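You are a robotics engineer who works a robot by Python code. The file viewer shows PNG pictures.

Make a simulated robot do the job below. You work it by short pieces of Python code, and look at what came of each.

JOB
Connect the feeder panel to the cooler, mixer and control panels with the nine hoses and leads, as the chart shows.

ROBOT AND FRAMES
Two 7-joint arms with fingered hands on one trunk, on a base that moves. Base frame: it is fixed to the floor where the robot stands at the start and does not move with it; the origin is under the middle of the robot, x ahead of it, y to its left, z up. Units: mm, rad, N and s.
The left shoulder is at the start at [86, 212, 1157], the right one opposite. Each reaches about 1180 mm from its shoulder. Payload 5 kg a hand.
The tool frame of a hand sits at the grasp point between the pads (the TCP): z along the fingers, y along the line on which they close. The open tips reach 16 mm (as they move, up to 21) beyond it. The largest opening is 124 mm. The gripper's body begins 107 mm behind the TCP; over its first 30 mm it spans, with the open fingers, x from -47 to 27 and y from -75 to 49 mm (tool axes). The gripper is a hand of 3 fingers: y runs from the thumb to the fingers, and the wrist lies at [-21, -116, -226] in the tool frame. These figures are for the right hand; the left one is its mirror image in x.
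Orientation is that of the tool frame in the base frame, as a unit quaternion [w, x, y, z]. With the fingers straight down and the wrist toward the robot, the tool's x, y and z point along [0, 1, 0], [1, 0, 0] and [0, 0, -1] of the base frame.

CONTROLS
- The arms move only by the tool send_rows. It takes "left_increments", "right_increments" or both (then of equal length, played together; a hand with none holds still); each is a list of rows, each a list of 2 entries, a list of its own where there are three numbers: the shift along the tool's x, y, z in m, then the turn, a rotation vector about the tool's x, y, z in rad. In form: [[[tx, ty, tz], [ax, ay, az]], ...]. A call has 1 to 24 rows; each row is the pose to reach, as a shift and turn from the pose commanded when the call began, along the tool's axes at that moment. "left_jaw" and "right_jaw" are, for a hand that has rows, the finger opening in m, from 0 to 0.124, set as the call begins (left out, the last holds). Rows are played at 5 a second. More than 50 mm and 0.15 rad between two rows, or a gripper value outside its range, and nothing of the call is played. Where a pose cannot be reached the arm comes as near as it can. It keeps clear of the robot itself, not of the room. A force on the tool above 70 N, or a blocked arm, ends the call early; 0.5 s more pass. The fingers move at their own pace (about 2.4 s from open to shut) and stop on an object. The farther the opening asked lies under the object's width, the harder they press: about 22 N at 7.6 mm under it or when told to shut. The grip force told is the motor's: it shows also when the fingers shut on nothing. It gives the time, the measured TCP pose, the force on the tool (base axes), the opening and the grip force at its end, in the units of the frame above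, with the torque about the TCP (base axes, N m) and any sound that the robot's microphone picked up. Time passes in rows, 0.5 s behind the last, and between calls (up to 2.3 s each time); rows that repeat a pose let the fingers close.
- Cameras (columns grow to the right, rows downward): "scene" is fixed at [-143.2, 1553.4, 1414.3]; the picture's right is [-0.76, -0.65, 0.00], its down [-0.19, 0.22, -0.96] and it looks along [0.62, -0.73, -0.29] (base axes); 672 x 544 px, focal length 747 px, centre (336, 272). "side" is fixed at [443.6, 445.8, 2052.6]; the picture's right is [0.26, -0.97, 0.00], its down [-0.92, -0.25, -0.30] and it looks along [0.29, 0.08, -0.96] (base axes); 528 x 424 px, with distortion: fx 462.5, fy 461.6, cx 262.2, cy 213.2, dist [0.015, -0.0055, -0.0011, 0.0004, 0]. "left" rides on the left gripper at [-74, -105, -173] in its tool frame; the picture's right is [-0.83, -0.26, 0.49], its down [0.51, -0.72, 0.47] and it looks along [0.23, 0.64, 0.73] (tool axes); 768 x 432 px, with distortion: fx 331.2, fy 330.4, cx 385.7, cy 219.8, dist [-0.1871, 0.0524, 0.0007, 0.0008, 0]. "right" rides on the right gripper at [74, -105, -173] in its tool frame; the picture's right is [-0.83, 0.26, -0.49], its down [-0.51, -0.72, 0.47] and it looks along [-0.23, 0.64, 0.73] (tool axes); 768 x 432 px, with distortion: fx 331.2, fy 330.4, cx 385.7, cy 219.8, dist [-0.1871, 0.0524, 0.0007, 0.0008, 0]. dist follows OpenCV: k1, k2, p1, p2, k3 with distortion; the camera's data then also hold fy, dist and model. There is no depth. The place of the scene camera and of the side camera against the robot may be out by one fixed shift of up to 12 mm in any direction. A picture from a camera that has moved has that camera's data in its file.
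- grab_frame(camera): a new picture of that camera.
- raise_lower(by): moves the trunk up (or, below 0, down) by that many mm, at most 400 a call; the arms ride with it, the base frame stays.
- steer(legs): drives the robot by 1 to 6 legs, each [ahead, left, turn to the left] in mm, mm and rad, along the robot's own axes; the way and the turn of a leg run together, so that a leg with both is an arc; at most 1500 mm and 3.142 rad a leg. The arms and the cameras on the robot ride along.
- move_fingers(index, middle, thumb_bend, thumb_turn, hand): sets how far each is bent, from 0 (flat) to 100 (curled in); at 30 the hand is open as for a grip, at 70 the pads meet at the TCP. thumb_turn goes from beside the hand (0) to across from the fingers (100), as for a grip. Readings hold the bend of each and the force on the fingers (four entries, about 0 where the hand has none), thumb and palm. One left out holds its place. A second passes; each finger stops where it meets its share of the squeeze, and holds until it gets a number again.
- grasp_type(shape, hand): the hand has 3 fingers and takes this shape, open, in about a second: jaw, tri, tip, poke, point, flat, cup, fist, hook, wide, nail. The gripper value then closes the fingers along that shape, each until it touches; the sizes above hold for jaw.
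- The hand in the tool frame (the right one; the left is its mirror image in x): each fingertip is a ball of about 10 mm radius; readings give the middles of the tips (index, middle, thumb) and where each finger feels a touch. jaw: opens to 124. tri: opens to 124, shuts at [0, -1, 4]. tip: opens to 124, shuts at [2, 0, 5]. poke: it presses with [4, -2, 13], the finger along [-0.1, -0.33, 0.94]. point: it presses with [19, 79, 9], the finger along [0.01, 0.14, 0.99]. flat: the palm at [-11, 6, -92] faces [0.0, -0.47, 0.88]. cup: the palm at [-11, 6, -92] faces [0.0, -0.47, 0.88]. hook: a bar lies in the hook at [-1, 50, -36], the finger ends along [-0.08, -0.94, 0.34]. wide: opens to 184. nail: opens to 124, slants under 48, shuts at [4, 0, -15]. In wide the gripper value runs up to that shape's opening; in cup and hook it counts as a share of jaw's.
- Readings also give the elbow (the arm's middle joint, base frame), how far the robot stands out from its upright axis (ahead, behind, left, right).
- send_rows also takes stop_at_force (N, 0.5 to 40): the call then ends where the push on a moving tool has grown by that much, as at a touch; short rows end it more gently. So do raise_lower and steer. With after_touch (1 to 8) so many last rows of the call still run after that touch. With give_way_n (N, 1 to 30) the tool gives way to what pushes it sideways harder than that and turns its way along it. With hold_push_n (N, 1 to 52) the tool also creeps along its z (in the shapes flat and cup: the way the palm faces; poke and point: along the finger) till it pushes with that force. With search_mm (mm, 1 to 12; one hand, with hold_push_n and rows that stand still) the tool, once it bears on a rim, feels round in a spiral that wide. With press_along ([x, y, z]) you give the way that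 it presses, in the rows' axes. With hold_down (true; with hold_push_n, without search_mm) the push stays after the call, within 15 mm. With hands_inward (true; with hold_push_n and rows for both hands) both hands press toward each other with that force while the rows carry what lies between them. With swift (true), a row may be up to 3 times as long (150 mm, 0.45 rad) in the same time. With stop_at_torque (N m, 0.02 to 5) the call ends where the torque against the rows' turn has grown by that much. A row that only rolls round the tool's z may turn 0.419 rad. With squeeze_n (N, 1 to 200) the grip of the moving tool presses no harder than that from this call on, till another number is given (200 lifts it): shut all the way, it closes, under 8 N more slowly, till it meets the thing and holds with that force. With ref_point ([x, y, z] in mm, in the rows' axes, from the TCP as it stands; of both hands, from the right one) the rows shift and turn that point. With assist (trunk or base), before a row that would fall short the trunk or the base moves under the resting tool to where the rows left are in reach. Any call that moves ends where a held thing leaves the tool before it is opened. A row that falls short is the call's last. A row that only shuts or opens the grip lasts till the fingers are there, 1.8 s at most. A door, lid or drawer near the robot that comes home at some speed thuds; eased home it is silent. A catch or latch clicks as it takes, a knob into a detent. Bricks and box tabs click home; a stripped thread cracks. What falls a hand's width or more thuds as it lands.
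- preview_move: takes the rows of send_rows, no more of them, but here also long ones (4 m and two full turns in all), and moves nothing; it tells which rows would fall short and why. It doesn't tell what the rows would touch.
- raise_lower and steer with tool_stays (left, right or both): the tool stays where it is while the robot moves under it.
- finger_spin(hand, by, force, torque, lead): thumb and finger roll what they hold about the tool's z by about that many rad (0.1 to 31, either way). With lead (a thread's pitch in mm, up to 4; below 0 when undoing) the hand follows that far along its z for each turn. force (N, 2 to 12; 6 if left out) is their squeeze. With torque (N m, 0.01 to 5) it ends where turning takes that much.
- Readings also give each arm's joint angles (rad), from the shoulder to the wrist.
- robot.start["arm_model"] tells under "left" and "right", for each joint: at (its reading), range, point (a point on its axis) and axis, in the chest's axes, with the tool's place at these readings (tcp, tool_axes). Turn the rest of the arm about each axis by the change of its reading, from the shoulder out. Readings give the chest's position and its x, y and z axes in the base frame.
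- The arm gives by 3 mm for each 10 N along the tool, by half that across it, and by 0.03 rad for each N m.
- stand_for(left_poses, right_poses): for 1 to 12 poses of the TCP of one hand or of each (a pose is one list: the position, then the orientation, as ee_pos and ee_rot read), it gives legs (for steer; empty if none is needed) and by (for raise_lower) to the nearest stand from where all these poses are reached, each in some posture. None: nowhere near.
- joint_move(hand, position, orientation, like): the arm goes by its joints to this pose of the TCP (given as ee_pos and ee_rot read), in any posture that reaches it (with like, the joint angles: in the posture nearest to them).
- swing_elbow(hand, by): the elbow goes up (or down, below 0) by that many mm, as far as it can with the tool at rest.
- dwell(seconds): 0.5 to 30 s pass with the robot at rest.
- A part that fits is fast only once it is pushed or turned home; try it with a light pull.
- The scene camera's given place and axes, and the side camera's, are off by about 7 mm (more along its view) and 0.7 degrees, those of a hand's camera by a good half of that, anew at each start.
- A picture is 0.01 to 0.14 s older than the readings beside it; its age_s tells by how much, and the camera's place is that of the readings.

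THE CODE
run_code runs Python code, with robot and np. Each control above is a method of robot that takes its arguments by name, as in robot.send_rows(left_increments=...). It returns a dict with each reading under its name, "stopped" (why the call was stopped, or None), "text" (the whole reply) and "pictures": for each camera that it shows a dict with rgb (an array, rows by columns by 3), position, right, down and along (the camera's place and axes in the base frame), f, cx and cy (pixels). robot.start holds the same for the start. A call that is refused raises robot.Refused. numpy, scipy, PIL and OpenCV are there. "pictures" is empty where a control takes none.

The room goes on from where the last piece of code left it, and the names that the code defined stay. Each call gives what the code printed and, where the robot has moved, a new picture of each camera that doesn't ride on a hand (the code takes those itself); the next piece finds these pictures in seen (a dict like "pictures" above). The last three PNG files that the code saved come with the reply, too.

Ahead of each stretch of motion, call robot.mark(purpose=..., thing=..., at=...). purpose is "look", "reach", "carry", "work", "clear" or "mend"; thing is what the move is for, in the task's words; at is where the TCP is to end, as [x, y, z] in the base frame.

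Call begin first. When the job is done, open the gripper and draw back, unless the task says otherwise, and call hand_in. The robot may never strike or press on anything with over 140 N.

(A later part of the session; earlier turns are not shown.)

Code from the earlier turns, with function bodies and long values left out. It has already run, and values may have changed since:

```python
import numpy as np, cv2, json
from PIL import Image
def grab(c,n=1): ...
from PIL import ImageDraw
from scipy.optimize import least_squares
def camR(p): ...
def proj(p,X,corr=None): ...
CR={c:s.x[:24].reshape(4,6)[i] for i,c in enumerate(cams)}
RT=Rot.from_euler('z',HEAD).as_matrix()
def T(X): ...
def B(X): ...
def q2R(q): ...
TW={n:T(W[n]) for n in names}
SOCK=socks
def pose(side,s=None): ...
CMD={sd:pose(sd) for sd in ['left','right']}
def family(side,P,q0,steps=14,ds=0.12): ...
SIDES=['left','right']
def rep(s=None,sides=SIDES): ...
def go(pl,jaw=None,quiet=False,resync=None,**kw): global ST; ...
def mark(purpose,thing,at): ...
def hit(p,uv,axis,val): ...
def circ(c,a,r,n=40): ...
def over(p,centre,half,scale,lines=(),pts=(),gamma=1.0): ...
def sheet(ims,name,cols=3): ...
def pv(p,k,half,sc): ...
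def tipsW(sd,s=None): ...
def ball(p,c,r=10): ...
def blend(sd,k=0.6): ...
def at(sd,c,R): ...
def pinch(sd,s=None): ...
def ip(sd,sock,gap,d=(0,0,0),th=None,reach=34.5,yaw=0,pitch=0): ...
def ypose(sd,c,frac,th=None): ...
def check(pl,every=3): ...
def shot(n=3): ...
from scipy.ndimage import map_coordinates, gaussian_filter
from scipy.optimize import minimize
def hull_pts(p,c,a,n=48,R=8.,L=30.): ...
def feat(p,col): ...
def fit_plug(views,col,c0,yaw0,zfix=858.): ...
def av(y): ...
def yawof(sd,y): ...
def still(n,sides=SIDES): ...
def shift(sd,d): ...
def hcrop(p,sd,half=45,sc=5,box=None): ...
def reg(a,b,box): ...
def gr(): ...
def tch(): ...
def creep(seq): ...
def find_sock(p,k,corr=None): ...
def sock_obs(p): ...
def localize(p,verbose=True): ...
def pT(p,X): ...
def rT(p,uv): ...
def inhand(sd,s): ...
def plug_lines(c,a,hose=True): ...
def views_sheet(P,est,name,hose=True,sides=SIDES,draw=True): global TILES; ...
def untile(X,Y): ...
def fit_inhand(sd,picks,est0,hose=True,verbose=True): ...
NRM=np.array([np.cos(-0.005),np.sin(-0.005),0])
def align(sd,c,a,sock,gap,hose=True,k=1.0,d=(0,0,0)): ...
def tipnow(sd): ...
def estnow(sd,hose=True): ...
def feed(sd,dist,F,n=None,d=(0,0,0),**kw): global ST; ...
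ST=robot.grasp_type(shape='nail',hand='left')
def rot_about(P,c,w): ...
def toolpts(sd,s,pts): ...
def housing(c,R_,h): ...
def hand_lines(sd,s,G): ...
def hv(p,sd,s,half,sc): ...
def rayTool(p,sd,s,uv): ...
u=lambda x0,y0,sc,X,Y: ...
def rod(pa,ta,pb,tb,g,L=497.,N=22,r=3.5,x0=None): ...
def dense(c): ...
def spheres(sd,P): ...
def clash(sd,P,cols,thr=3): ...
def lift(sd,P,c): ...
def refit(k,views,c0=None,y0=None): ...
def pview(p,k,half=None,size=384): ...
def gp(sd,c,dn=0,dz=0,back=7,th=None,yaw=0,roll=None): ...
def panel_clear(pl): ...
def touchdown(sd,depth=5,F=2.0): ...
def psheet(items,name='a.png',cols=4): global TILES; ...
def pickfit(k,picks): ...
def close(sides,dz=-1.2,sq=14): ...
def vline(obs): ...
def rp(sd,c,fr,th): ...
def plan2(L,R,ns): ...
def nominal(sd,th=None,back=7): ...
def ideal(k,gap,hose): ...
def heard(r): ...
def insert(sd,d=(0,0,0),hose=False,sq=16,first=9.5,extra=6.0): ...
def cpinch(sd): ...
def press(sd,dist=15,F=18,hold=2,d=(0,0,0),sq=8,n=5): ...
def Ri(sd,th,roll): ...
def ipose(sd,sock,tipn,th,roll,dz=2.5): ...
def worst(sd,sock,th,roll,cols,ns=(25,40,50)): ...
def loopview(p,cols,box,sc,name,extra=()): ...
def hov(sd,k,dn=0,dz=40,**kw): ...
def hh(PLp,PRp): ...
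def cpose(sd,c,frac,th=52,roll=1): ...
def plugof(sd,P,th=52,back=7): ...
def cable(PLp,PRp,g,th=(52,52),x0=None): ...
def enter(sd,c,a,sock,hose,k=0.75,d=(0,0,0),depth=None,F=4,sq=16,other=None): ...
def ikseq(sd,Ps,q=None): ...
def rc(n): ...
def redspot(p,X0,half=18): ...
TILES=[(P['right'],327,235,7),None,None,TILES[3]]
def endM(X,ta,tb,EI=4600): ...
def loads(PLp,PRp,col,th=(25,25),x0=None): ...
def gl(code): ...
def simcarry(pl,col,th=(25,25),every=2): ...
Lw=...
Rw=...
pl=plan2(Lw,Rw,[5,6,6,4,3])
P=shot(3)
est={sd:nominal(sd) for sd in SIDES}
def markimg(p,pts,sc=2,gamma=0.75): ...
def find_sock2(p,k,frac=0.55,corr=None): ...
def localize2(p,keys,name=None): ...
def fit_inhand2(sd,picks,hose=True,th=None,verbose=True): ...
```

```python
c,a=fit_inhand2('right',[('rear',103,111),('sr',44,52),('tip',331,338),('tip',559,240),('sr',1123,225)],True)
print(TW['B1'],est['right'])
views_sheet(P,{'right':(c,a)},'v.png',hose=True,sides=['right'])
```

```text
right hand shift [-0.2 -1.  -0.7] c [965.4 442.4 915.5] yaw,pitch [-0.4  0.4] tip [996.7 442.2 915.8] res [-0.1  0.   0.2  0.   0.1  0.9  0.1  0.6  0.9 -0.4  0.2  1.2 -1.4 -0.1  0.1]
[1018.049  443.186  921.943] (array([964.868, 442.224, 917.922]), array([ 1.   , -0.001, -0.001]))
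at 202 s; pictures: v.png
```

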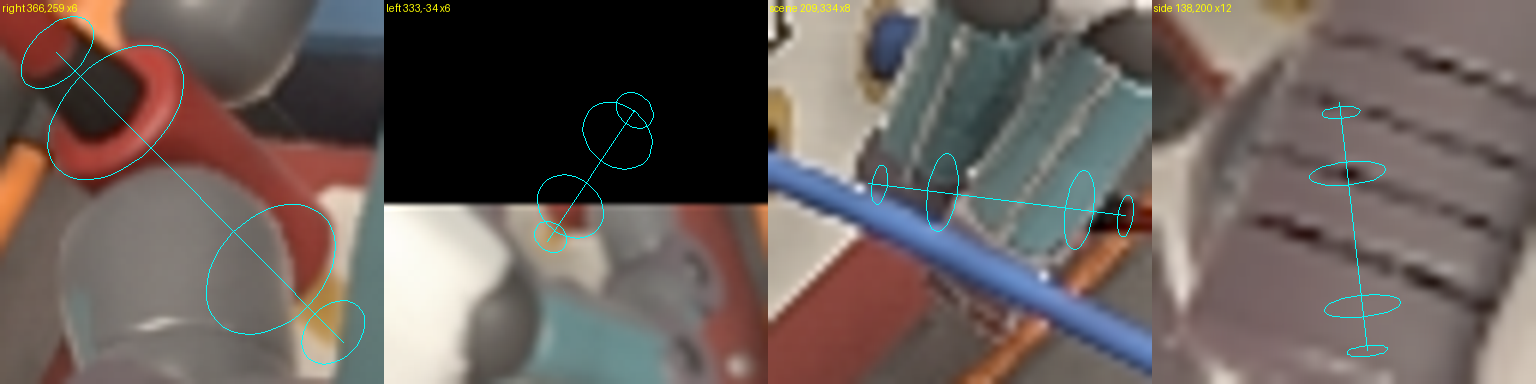

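```python
def enter(sd,c,a,sock,hose,k=0.75,d=(0,0,0),depth=None,F=4):
    depth=depth or (7.0 if hose else 4.5)
    gaps=[10,4,1,-depth/2,-depth]
    ps=[align(sd,c,a,sock,g_,hose,k,d) for g_ in gaps]; p0=pose(sd)[0]; c0=CMD[sd][0]
    r=go({sd:ps},stop_at_force=F,resync=False)
    s=(pose(sd)[0]-p0)@NRM
    if r['stopped']: CMD[sd]=(ps[-1][0]+NRM*(s-(ps[-1][0]-c0)@NRM),ps[-1][1])
    print('planned',((ps[-1][0]-c0)@NRM).round(1),'went',s.round(1),'touch',ST.get(sd+'_touch'))
    return not r['stopped']
mark('work','red hose plug into FEEDER B1',CMD['right'][0]+NRM*35)
ok=enter('right',c,a,'B1',True)
if ok and T(ST['right_wrist_force'])[0]>-2.5:
    r=feed('right',7.5,8,n=3); print(heard(r))
P=shot(2)
localize2(P['right'],['A1','B2'])
views_sheet(P,{'right':ideal('B1',-12.3,True)},'v.png',hose=True,sides=['right'])
```

```text
t 204.5 stopped: stopped in row 5 (right hand): the force on the tool changed by as much as was asked; the commanded pose now lies on the row's line, as far along as the tool got
  > right joints allow a turn about the tool's z of: [0.175, -0.524]
  > stopped in row 5 (right hand): the force on the tool changed by as much as was asked; the commanded pose now lies on the row's line, as far along as the tool got
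right p [990.3 445.8 913.6] err [-6.3  2.  -5.2] [-0.002  0.004 -0.002] F [-2.2 -0.1 -0.6] M [ 0.    0.   -0.06] gap 9.4 grip 7.2
    tips [[5.7, 13.3, -15.9], [-12.0, -2.8, -70.8], [3.1, -17.5, -17.3]] ff [6.7, 0.0, 0.1, 0.0, 6.1, 0.0] elbow [ 636.   68. 1274.] q [ 1.74  0.01 -1.86  0.92  1.65 -0.71 -0.83]
planned 28.3 went 22.3 touch [[4.7, 5.7, -11.8], None, [4.4, -9.0, -13.2]]
A1 [ 2.9 -0.9] 76
B2 [3.  0.1] 88
right ['A1', 'B2'] shift [-0.5 -0.7 -1. ] [ 0.001 -0.001  0.002] res 0.18
at 205 s; pictures: scene, side, v.png
```

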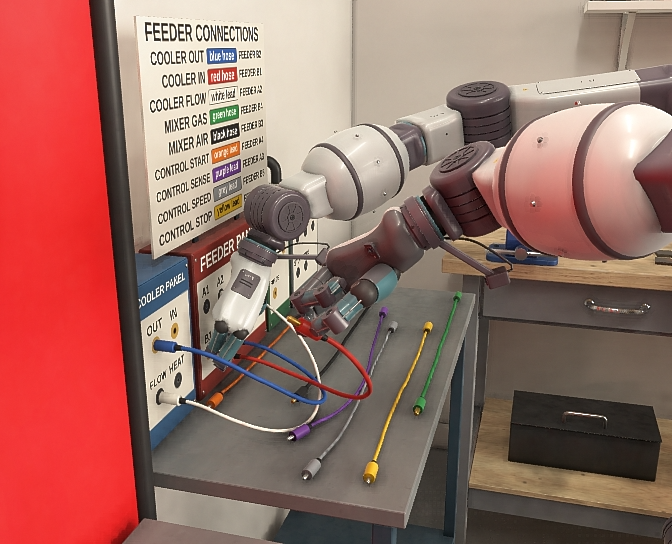

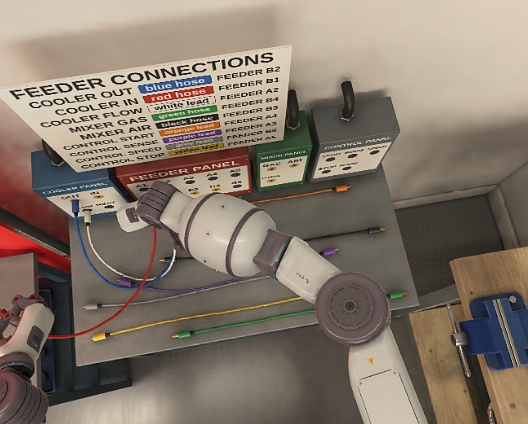

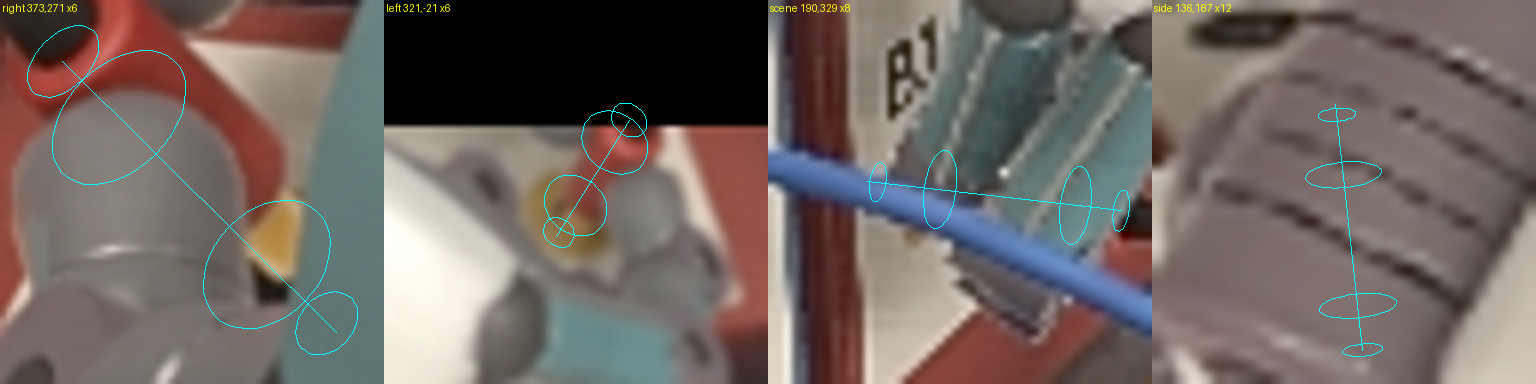

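```python
P=shot(3); localize2(P['right'],['A1','B2']); localize(P['left']); localize(P['scene'],False)
c1,a1=nominal('right'); print(c1,a1)
views_sheet(P,{'right':(c1,a1)},'v.png',hose=True,sides=['right'],draw=False)
hole=[circ(TW['B1'],[1,0,0],4.2,24),circ(TW['B1'],[1,0,0],12,36)]
sheet([over(P['right'],TW['B1'],24,14,hole,[TW['B1']],gamma=0.7),over(P['left'],TW['B1'],16,21,hole,[TW['B1']],gamma=0.7)],'a.png',2)
```

```text
A1 [ 2.9 -0.9] 78
B2 [3. 0.] 90
right ['A1', 'B2'] shift [-0.5 -0.7 -0.9] [ 0.001 -0.001  0.002] res 0.18
left ['IN', 'HEAT'] shift [-0.1 -0.3 -0.1] [ 0.001 -0.     0.001] res 0.08
[987.223 446.461 923.048] [ 1.    -0.001 -0.01 ]
at 205 s; pictures: v.png, a.png
```

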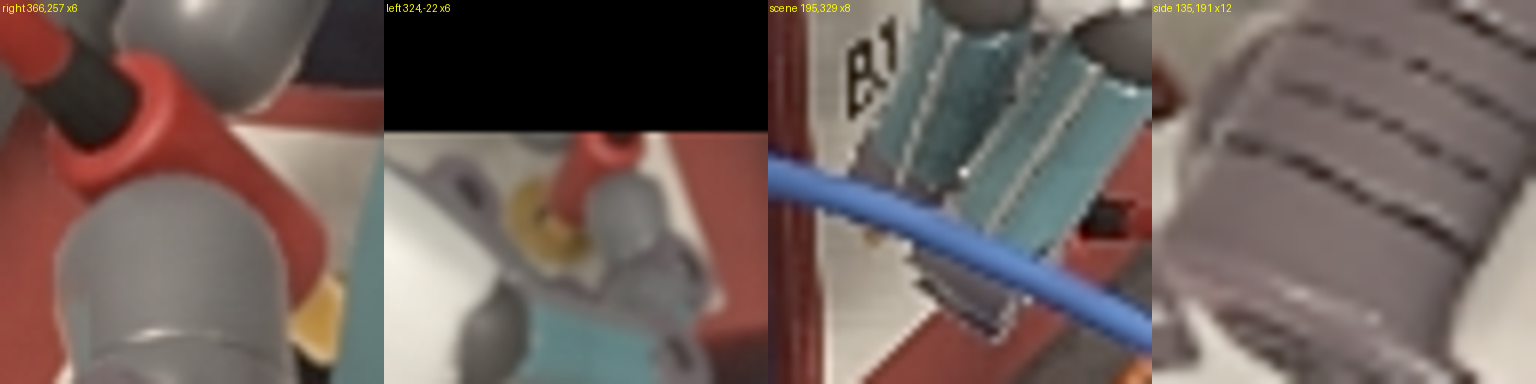

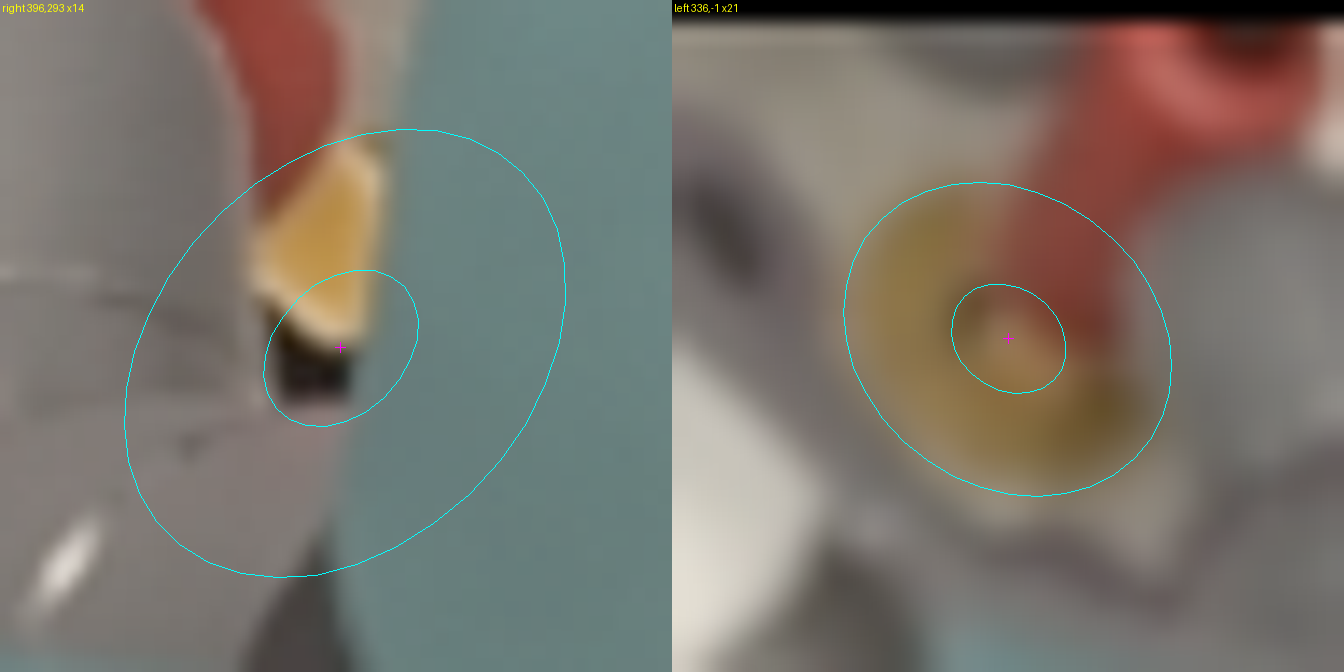

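```python
r=go({'right':[shift('right',[-2.5,0,0]),shift('right',[-2.5,-3.5,-0.3])]}); tch()
P=shot(3); localize2(P['right'],['A1','B2']); localize(P['left']); localize(P['scene'],False)
L_=plug_lines(*ideal('B1',2,True),True)
sheet([over(P['right'],TW['B1']-NRM*20,36,9,hole+L_,[TW['B1']],gamma=0.7),over(P['left'],TW['B1'],16,20,hole+L_,[TW['B1']],gamma=0.7)],'a.png',2)
```

```text
t 205.8 stopped: None
  > right joints allow a turn about the tool's z of: [0.175, -0.524]
right p [990.2 440.7 913.4] err [ 2.3  0.3 -5.1] [-0.003  0.003  0.002] F [-0.   0.2 -0.2] M [-0.02  0.03 -0.04] gap 8.5 grip 5.3
    tips [[5.2, 13.0, -14.3], [-12.0, -2.8, -70.8], [1.8, -16.5, -16.2]] ff [5.4, 0.0, 0.0, 0.0, 4.9, 0.0] elbow [ 634.   61. 1275.] q [ 1.74  0.02 -1.86  0.93  1.64 -0.71 -0.82]
touch [[-5.4, 6.2, -13.4], None, [-4.3, -9.3, -13.8]] [[5.0, 6.1, -12.8], None, [4.1, -9.3, -13.4]]
A1 [-1.  -1.9] 63
B2 [ 0.4 -1.7] 80
right ['A1', 'B2'] shift [-0.4 -0.9  0.7] [-0.001  0.     0.001] res 0.15
left ['IN', 'HEAT'] shift [-0.1 -0.3 -0.1] [ 0.001 -0.     0.001] res 0.1
at 206 s; pictures: scene, side, a.png
```

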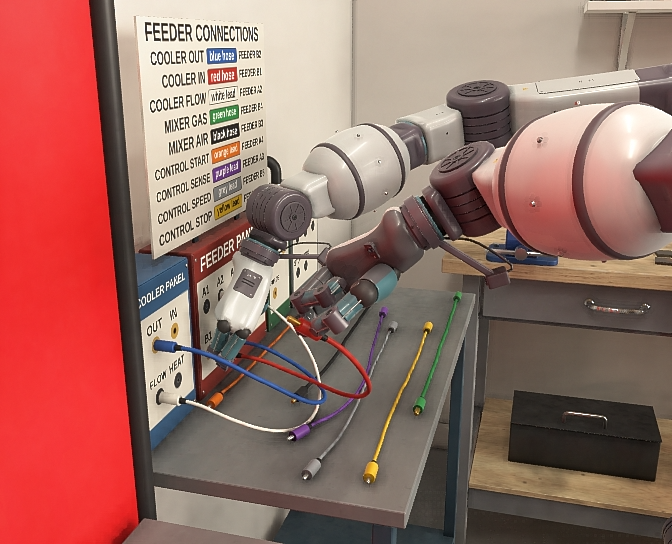

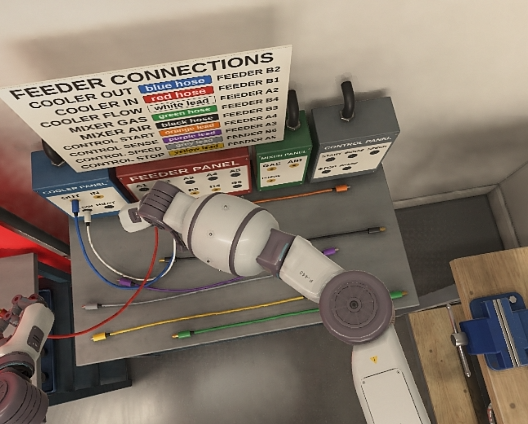

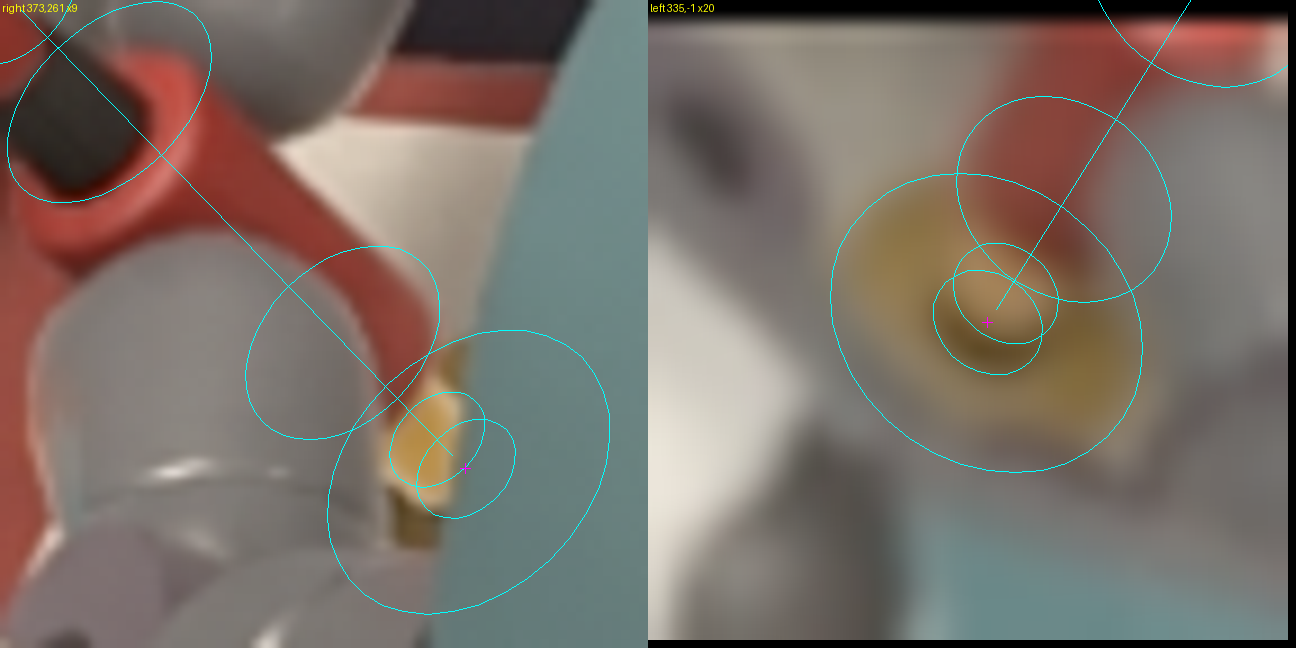

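```python
c0=CMD['right']; pl={'right':[(c0[0]+NRM*s_+[0,1.7,0],c0[1]) for s_ in (0,2.5,5,8)]}
p0=pose('right')[0]
r=go(pl,stop_at_force=4,resync=False); print('went',(pose('right')[0]-p0).round(1)); tch()
if r['stopped']: CMD['right']=(c0[0]+[0,1.7,0]+NRM*((pose('right')[0]-p0)@NRM),c0[1])
else:
    r=feed('right',7,8,n=3); print(heard(r))
P=shot(3); localize2(P['right'],['A1','B2']); localize(P['left']); localize(P['scene'],False)
L_=plug_lines(*ideal('B1',-12.3,True),True)
sheet([over(P['right'],TW['B1']-NRM*20,36,9,hole+L_,[TW['B1']],gamma=0.7),over(P['left'],TW['B1'],16,20,hole+L_,[TW['B1']],gamma=0.7)],'a.png',2)
```

```text
t 206.9 stopped: None
  > right joints allow a turn about the tool's z of: [0.175, -0.524]
right p [995.5 442.  912.7] err [-0.5  0.  -5.8] [-0.002  0.004 -0.002] F [-1.7  0.2 -0.8] M [ 0.01 -0.03 -0.02] gap 8.6 grip 7.0
    tips [[5.2, 13.0, -14.3], [-12.0, -2.8, -70.8], [1.8, -16.5, -16.2]] ff [5.0, 0.1, 0.1, 0.0, 5.1, 0.0] elbow [ 632.   66. 1269.] q [ 1.73  0.01 -1.84  0.9   1.65 -0.72 -0.86]
went [ 5.2  1.3 -0.7]
touch [[-5.9, 6.0, -13.4], None, [-3.5, -8.8, -13.2]] [[3.0, 6.1, -9.2], None, [-0.6, -9.2, -8.1]]
t 208.1 stopped: None
  > right joints allow a turn about the tool's z of: [0.175, -0.524]
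right p [1002.4  442.7  915.4] err [-0.6  0.7 -3.1] [-0.002  0.004 -0.002] F [-5.2  0.6  0.3] M [ 0.01 -0.03  0.  ] gap 8.2 grip 12.0
    tips [[6.3, 12.9, -15.9], [-11.4, -2.2, -71.4], [4.9, -17.0, -15.8]] ff [11.0, 0.0, 0.0, 0.0, 11.3, 0.0] elbow [ 632.   70. 1266.] q [ 1.73 -0.   -1.83  0.86  1.66 -0.73 -0.89]
moved [6.9 0.7 2.7] touch [[0.7, 5.5, -8.6], None, [0.9, -8.5, -6.3]]
[]
A1 [-1.2 -3.3] 43
B2 [ 0.2 -2.6] 75
right ['A1', 'B2'] shift [ 0.2 -1.3  0.7] [-0.001  0.001  0.002] res 0.17
left ['IN', 'HEAT'] shift [ 0.1 -0.  -0.1] [0. 0. 0.] res 0.06
at 208 s; pictures: scene, side, a.png
```

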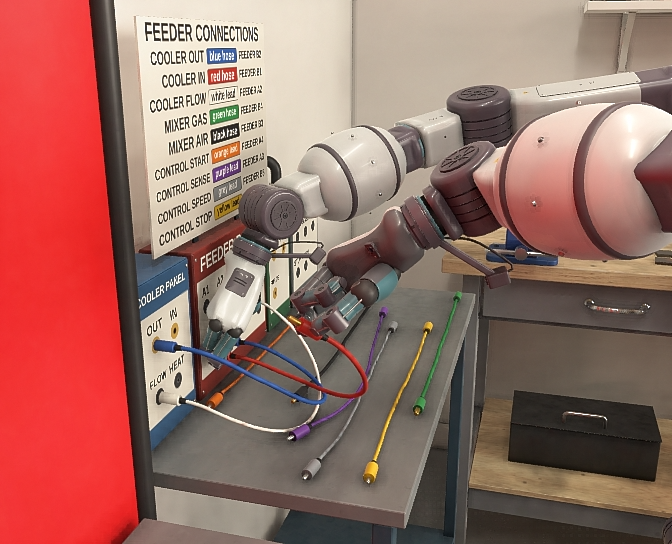

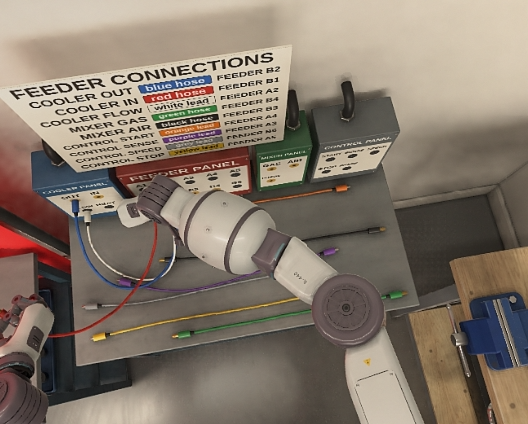

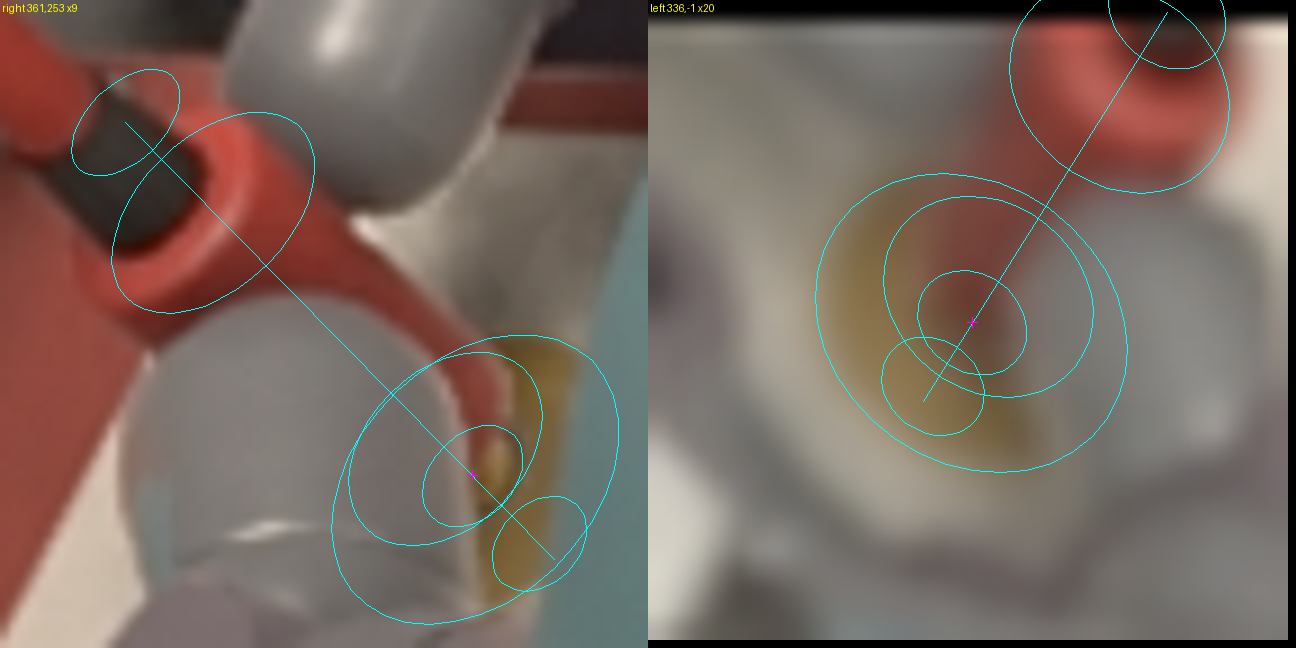

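```python
def shoulder(sd,sock,back=53,dz=0.0,de=0.0,jaw=16,F=16,dist=22,sq=14,other=None):
    R_=CMD[sd][1]; pm=pinch(sd); tgt=TW[sock]-NRM*back+[0,de,dz]; d=tgt-pm; d[1]=de
    print('pinch',pm.round(1),'shift',d.round(1))
    ps=[shift(sd,[-1.5,0,0]),shift(sd,d*[0.5,1,0.7]),shift(sd,d)]
    pl={sd:ps}
    go(pl,jaw={sd:jaw},squeeze_n=sq,quiet=True)
    r=go(still(2,[sd]),jaw=0,squeeze_n=sq); print('touch',ST.get(sd+'_touch'))
    if ST[sd+'_finger_gap']>5.5: print('fingers not shut'); return False
    r=feed(sd,dist,F,n=7); print(heard(r))
    return bool(heard(r))
ok=shoulder('right','B1',dz=-0.5)
P=shot(3); localize2(P['right'],['B2']); localize(P['left']); localize(P['scene'],False)
L_=plug_lines(*ideal('B1',-16.3,True),True)
sheet([over(P['right'],TW['B1']-NRM*20,40,6,L_,gamma=0.7),over(P['left'],TW['B1'],16,15,L_,gamma=0.7),over(P['scene'],TW['B1']-NRM*20,24,10,L_,gamma=0.7)],'a.png',3)
```

```text
pinch [992.3 443.9 927.4] shift [-27.3   0.   -5.9]
t 210.7 stopped: None
  > right joints allow a turn about the tool's z of: [0.175, -0.698]
right p [976.3 442.3 906.5] err [ 0.6  0.4 -6.1] [-0.003  0.004 -0.005] F [ 1.1 -0.1  0.3] M [-0.    0.01 -0.02] gap 0.0 grip 13.8
    tips [[6.2, 7.5, -15.9], [-11.9, -5.4, -62.2], [4.0, -11.7, -16.0]] ff [0.0, 0.0, 0.0, 0.0, 0.0, 0.0] elbow [ 637.   53. 1276.] q [ 1.75  0.04 -1.88  0.99  1.61 -0.69 -0.76]
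touch None
t 212.4 stopped: stopped in row 6 (right hand): the force on the tool changed by as much as was asked; the commanded pose now lies on the row's line, as far along as the tool got
  > right joints allow a turn about the tool's z of: [0.175, -0.698]
  > heard: snap
  > stopped in row 6 (right hand): the force on the tool changed by as much as was asked; the commanded pose now lies on the row's line, as far along as the tool got
right p [986.1 442.4 908.1] err [-11.6   0.6  -4.5] [-0.002  0.002 -0.004] F [-5.  -0.6  2. ] M [ 0.03 -0.03 -0.06] gap 0.0 grip 13.7
    tips [[7.4, 6.9, -15.0], [-12.6, -2.1, -71.3], [4.0, -11.7, -16.0]] ff [0.1, 0.0, 0.0, 0.1, 0.0, 0.1] elbow [ 635.   60. 1270.] q [ 1.74  0.02 -1.86  0.94  1.62 -0.7  -0.8 ]
moved [9.8 0.1 1.6] touch None
['heard: snap']
B2 [ 0.8 -0.5] 88
right ['B2'] shift [-0.1 -0.3 -0.2] [-0. -0.  0.] res 0.03
left ['IN', 'HEAT'] shift [-0.   0.1 -0.2] [-0.     0.001  0.001] res 0.09
at 212 s; pictures: scene, side, a.png
```

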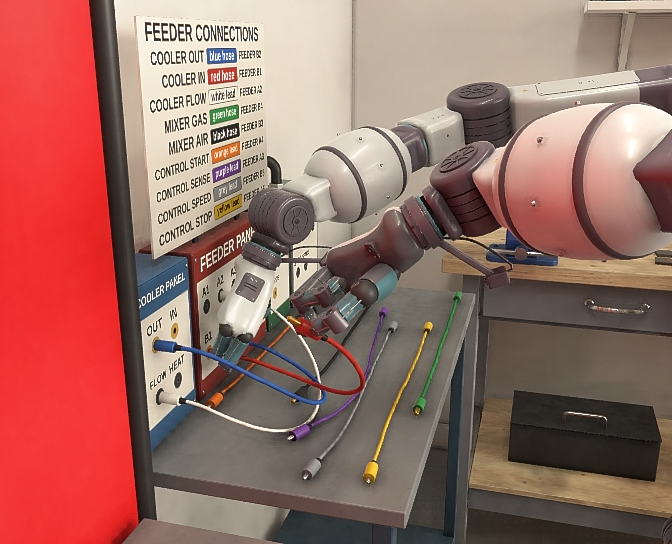

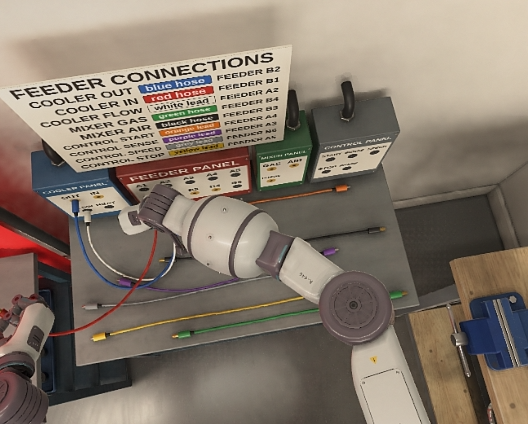

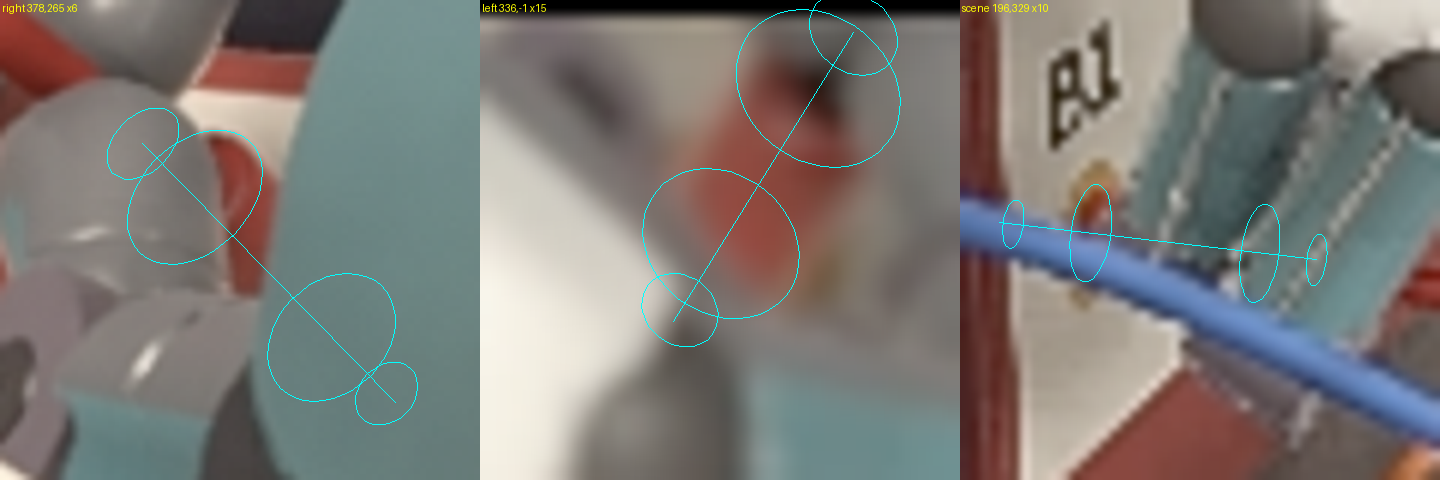

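```python
for sd in SIDES: blend(sd,0.85)
def homepose(sd,sock): return ipose(sd,sock,22,25,0)
Lw=[cpose('left',[790,690,1105],0.55,56,-14),cpose('left',[860,620,1080],0.8,45,-13),cpose('left',[925,562,1035],0.97,32,-12),ipose('left','IN',60,25,-12)]
Rw=[shift('right',[-22,2,22]),cpose('right',[925,440,1030],1,30,-12),cpose('right',[905,350,1070],1,42,-4),cpose('right',[895,280,1070],1,48,0)]
pl=plan2(Lw,Rw,[3,5,4,4]); check(pl); panel_clear(pl); print([hh(a_,b_)[0] for a_,b_ in zip(pl['left'],pl['right'])])
simcarry({'left':pl['left'],'right':[homepose('right','B1')]*16},'red')
```

```text
left max step 28.8 0.092
right max step 30.7 0.075
rows 16 min hand-hand 103 {'left': ([499.0, 784.0, 1348.0], [1.92, 0.82, -1.93, 1.33, 2.04, -0.77, -1.47]), 'right': ([568.0, -218.0, 1346.0], [1.9, 0.63, -1.86, 1.82, 0.73, -0.48, -0.09])}
{'left': {'panel': 36.5, 'table': 140.0, 'post': 75}, 'right': {'panel': 26.7, 'table': 60.8, 'post': 228, 'white': (-1, 'tIP', 74)}}
[211, 192, 171, 147, 119, 90, 64, 43, 35, 37, 56, 74, 93, 112, 130, 148]
0 [(-30, 24), (-18, -18)] low [829. 487. 909.] nmin 716.0 len 497.0 {'blue': 19} 234
2 [(-31, 16), (-22, -12)] low [827. 480. 904.] nmin 725.0 len 497.0 {'blue': 16} 209
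4 [(-30, 8), (-27, -7)] low [826. 473. 897.] nmin 731.0 len 497.0 {'blue': 10} 180
6 [(-29, 3), (-33, -2)] low [806. 475. 889.] nmin 736.0 len 497.0 {'blue': 3, 'white': 24} 146
8 [(-26, -3), (-38, 3)] low [807. 469. 880.] nmin 743.0 len 497.0 {'blue': 6, 'white': 15} 107
10 [(-23, -8), (-44, 8)] low [809. 462. 871.] nmin 752.0 len 497.0 {'blue': 14, 'white': 5} 57
12 [(-22, -13), (-46, 12)] low [810. 460. 868.] nmin 760.0 len 497.0 {'blue': 16, 'white': 1} 27
14 [(-22, -16), (-46, 14)] low [811. 459. 866.] nmin 766.0 len 497.0 {'blue': 17, 'white': 2} 12
15 [(-22, -18), (-46, 15)] low [811. 458. 866.] nmin 768.0 len 497.0 {'blue': 18, 'white': 3} 5
at 212 s; pictures: none, as the robot has not moved
```

```python
Lw=[cpose('left',[765,712,1101],0.48,59,-15)]+Lw
Rw=[shift('right',[-10,0,0]),shift('right',[-22,4,30]),cpose('right',[925,443,1035],1,30,-12)]+Rw[2:]
pl=plan2(Lw,Rw,[2,3,5,4,4]); print([hh(a_,b_)[0] for a_,b_ in zip(pl['left'],pl['right'])])
mark('carry','red hose to COOLER IN',Lw[-1][0])
r=go(pl,jaw={'right':18}); tch()
P=shot(3)
for c_ in P: localize(P[c_])
est={'left':nominal('left')}
views_sheet(P,est,'v.png',hose=True,sides=['left'],draw=False)
markimg(P['left'],{k:TW[k] for k in SOCK}).save('a.png')
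```

```text
left max step 28.8 0.092
right max step 31.3 0.075
[221, 213, 201, 184, 165, 143, 115, 87, 60, 40, 32, 36, 56, 74, 93, 112, 130, 148]
t 216.5 stopped: None
  > left joints allow a turn about the tool's z of: [2.269, -0.524]
  > right joints allow a turn about the tool's z of: [3.84, -0.349]
left p [970.2 553.3 992.7] err [ 1.5 -0.3  0.3] [-0.003 -0.005  0.002] F [0.3 1.3 0.6] M [-0.    0.02 -0.01] gap 7.8 grip 5.1
    tips [[-6.0, 13.0, -13.4], [13.2, -3.2, -69.6], [-1.9, -16.9, -17.2]] ff [4.7, 0.0, 0.0, 0.0, 5.1, 0.0] elbow [ 501.  784. 1344.] q [ 1.9   0.82 -1.9   1.33  2.02 -0.78 -1.47]
right p [ 911.2  280.4 1064.1] err [ 2.2 -1.1  1. ] [0.001 0.005 0.007] F [0.9 0.3 0.5] M [0.01 0.04 0.01] gap 17.9 grip 0.0
    tips [[5.1, 18.1, -14.4], [-13.2, -4.4, -56.9], [3.0, -19.6, -16.3]] ff [0.0, 0.0, 0.0, 0.0, 0.0, 0.1] elbow [ 567. -217. 1344.] q [ 1.89  0.63 -1.85  1.81  0.75 -0.48 -0.12]
touch [[-4.7, 4.9, -12.1], None, [-3.9, -9.2, -13.8]] None
scene ['IN', 'HEAT', 'A5', 'B4', 'B5', 'PURGE', 'STOP', 'SPARE'] shift [-0. -0.  0.] [-0.  0. -0.] res 0.63
side ['IN', 'A1', 'A3', 'A4', 'A5', 'B3', 'B4', 'B5', 'GAS', 'AIR', 'PURGE', 'START', 'SENSE', 'SPEED', 'STOP', 'SPARE'] shift [-0. -0.  0.] [-0. -0.  0.] res 0.23
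left ['A4', 'A5', 'B3', 'B4', 'B5', 'GAS', 'AIR', 'PURGE', 'START', 'SENSE', 'STOP', 'SPARE'] shift [-0.2  0.1 -0.2] [-0.001  0.001 -0.001] res 0.53
right ['HEAT', 'A1', 'A4', 'B3', 'B4', 'B5'] shift [-0.2 -0.6 -0.2] [-0.002  0.001  0.003] res 0.12
at 217 s; pictures: scene, side, v.png, a.png
```

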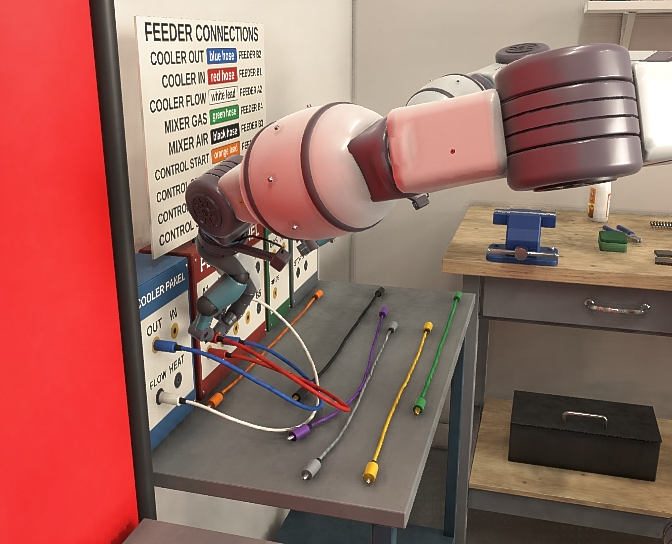

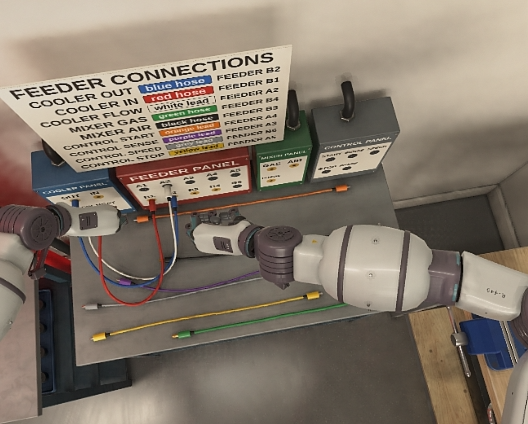

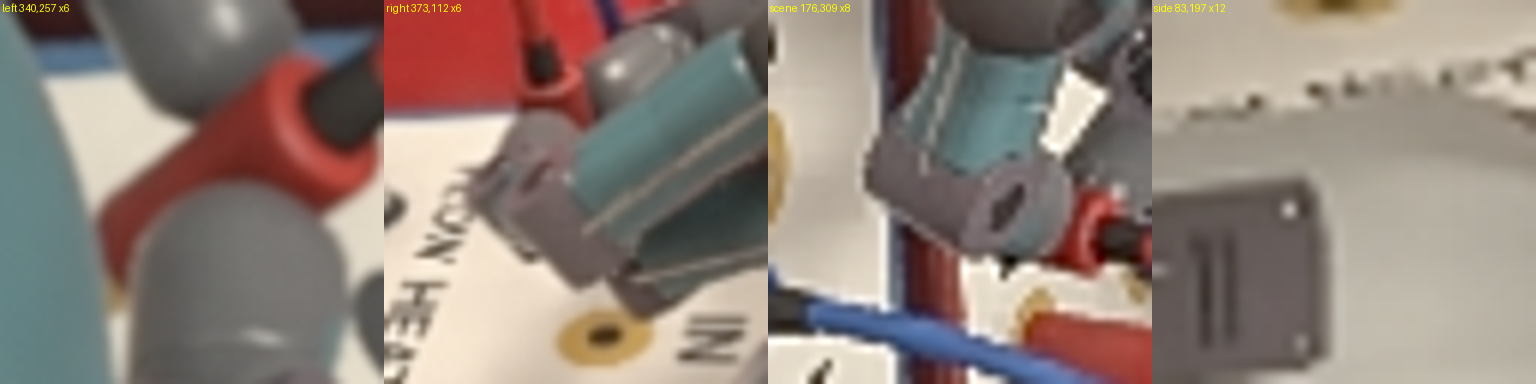

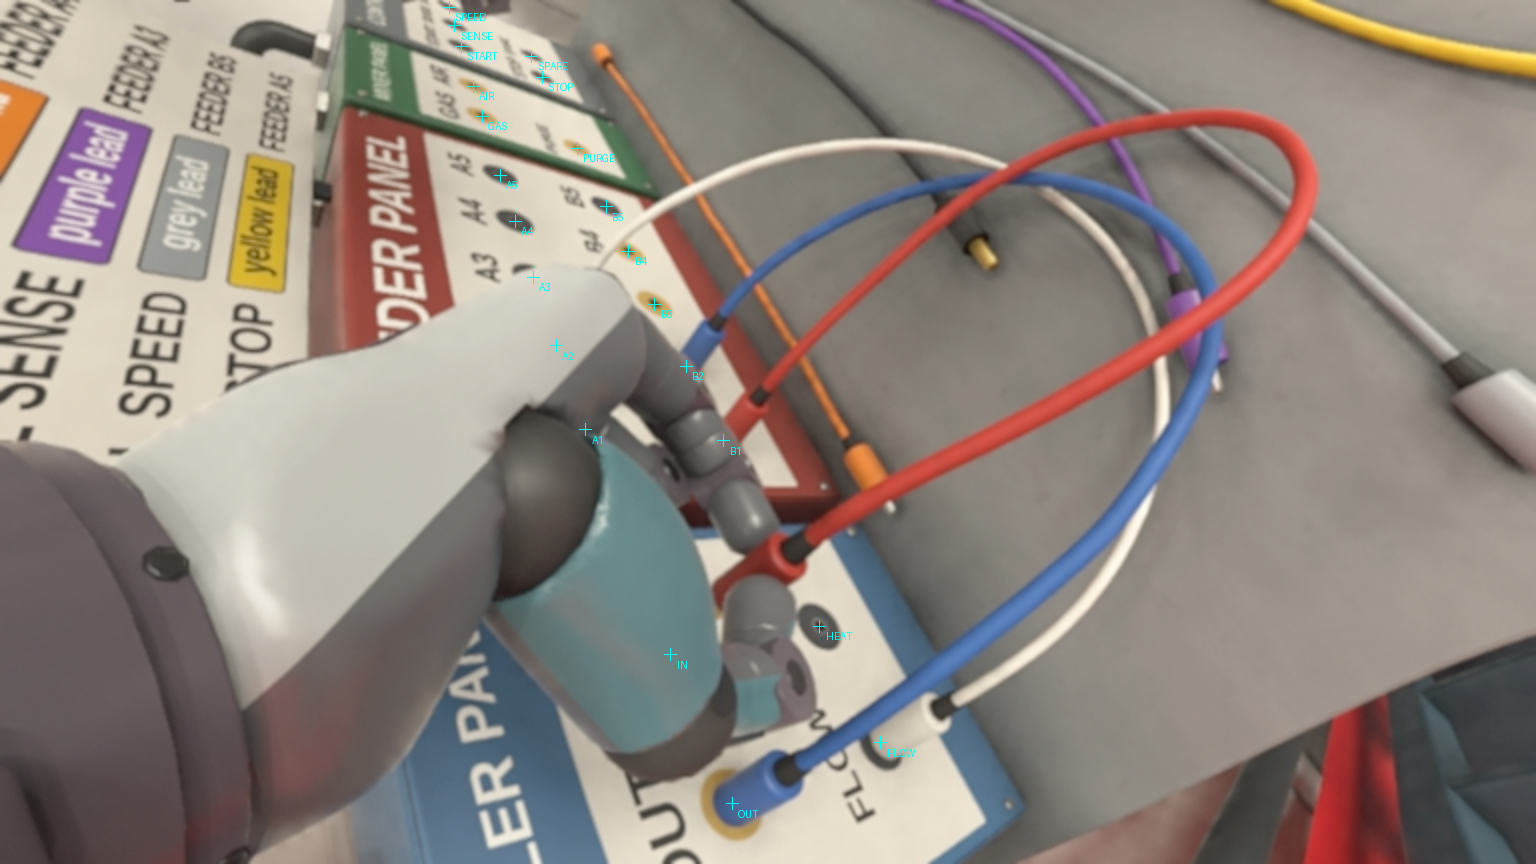

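```python
localize2(P['left'],['OUT','HEAT'])
def views_sheet(P,est,name,hose=True,sides=SIDES,draw=True):
    global TILES
    ims=[];TILES=[]
    for sd in sides:
        c,a=est[sd]; oth='right' if sd=='left' else 'left'; L=plug_lines(c,a,hose) if draw else []
        for p,cen,half,sc in ((P[sd],c,48,4),(P[oth],c+a*3,32,6),(P['scene'],c+a*3,24,8),(P['side'],c+a*10,16,12)):
            uv=pT(p,cen)
            if np.abs(uv).max()>2000: cen=T(p['position']+p['along']*300); uv=pT(p,cen)
            TILES.append((p,int(round(uv[0]))-half,int(round(uv[1]))-half,sc)); ims.append(over(p,cen,half,sc,L,gamma=0.75))
    sheet(ims,name,4)
views_sheet(P,est,'v.png',hose=True,sides=['left'],draw=False)
```

```text
OUT [-0.7 -0.1] 91
HEAT [-0.9 -0.4] 120
left ['A4', 'A5', 'B3', 'B4', 'B5', 'GAS', 'AIR', 'PURGE', 'START', 'SENSE', 'STOP', 'SPARE', 'OUT', 'HEAT'] shift [-0.3  0.1 -0.1] [-0.001  0.001 -0.001] res 0.52
at 217 s; pictures: v.png
```

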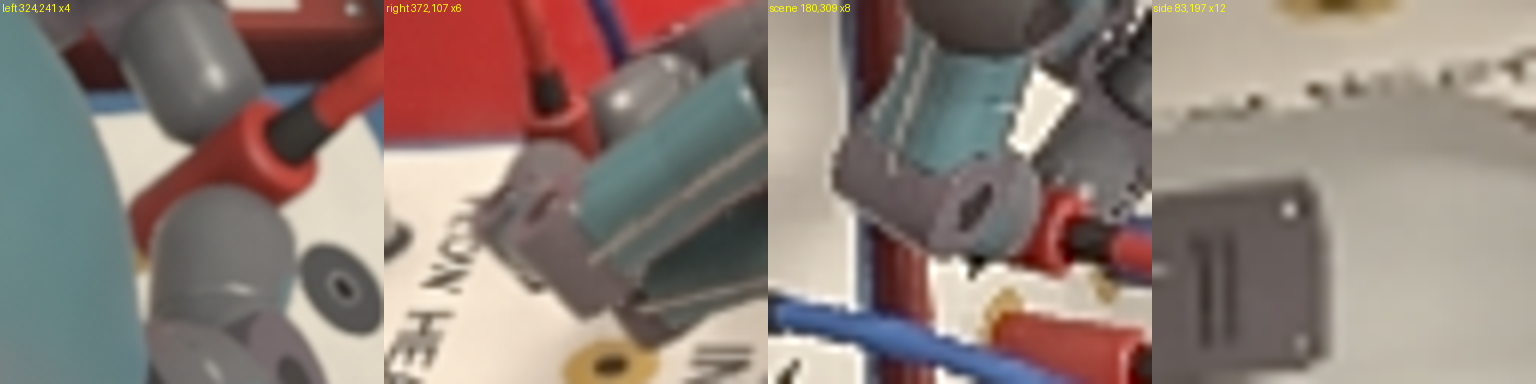

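```python
c,a=fit_inhand2('left',[('rear',278,148),('sr',318,118),('front',166,236),('rear',556,113),('sr',546,74),('rear',1066,234),('sr',1111,242)],True)
print(TW['IN'],est['left'])
L_=plug_lines(c,a,True)
sheet([over(P['left'],c,40,8,L_,gamma=0.7),over(P['right'],c,26,12,L_,gamma=0.7)],'a.png',2)
```

```text
left hand shift [-0.3  0.3 -0.2] c [964.9 554.6 999.2] yaw,pitch [-5.   1.7] tip [ 996.1  551.8 1000.1] res [-0.4 -0.3  0.  -1.2 -0.4 -0.   0.   0.4  0.8 -0.4 -1.  -0.   0.5  0.3 -0.6  2.  -2.2 -1.5  0.2]
[1018.598  552.805 1001.809] (array([ 967.008,  552.865, 1002.114]), array([1.   , 0.002, 0.005]))
at 217 s; pictures: a.png
```

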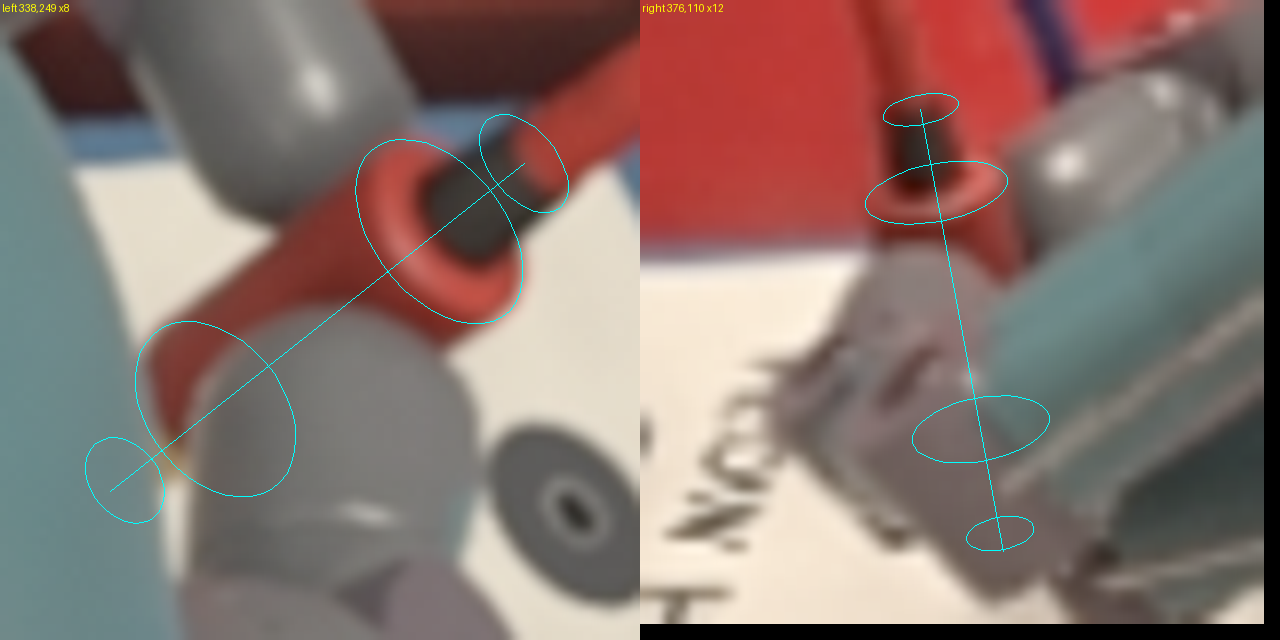

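```python
P2={'scene':grab('scene',6),'right':grab('right',4)}
for k_ in P2: P2[k_]['corr']=P[k_]['corr']
def alt(c,a,dp):
    rear=c-15*a; ray=rear-T(P['left']['position']); ray/=np.linalg.norm(ray); w=ray-a*(ray@a); w/=np.linalg.norm(w)
    a2=a+w*np.radians(dp)/w[2]; a2/=np.linalg.norm(a2); return rear+15*a2,a2
ims=[]
for p,half,sc in ((P2['right'],16,15),(P2['scene'],10,24)):
    for dp in (-4,0,4):
        c2,a2=alt(c,a,dp); ims.append(over(p,c2-18*a2,half,sc,plug_lines(c2,a2,True)+[[c2-55*a2,c2]],gamma=0.7))
        if p is P2['right']: print(dp,np.degrees(a2[1:]).round(1),(c2+31.3*a2).round(1))
sheet(ims,'a.png',3)
```

```text
-4 [-6.8 -2.3] [995.9 550.4 996.9]
0 [-5.   1.7] [ 996.1  551.8 1000.1]
4 [-3.2  5.7] [ 996.   553.3 1003.3]
at 217 s; pictures: a.png
```

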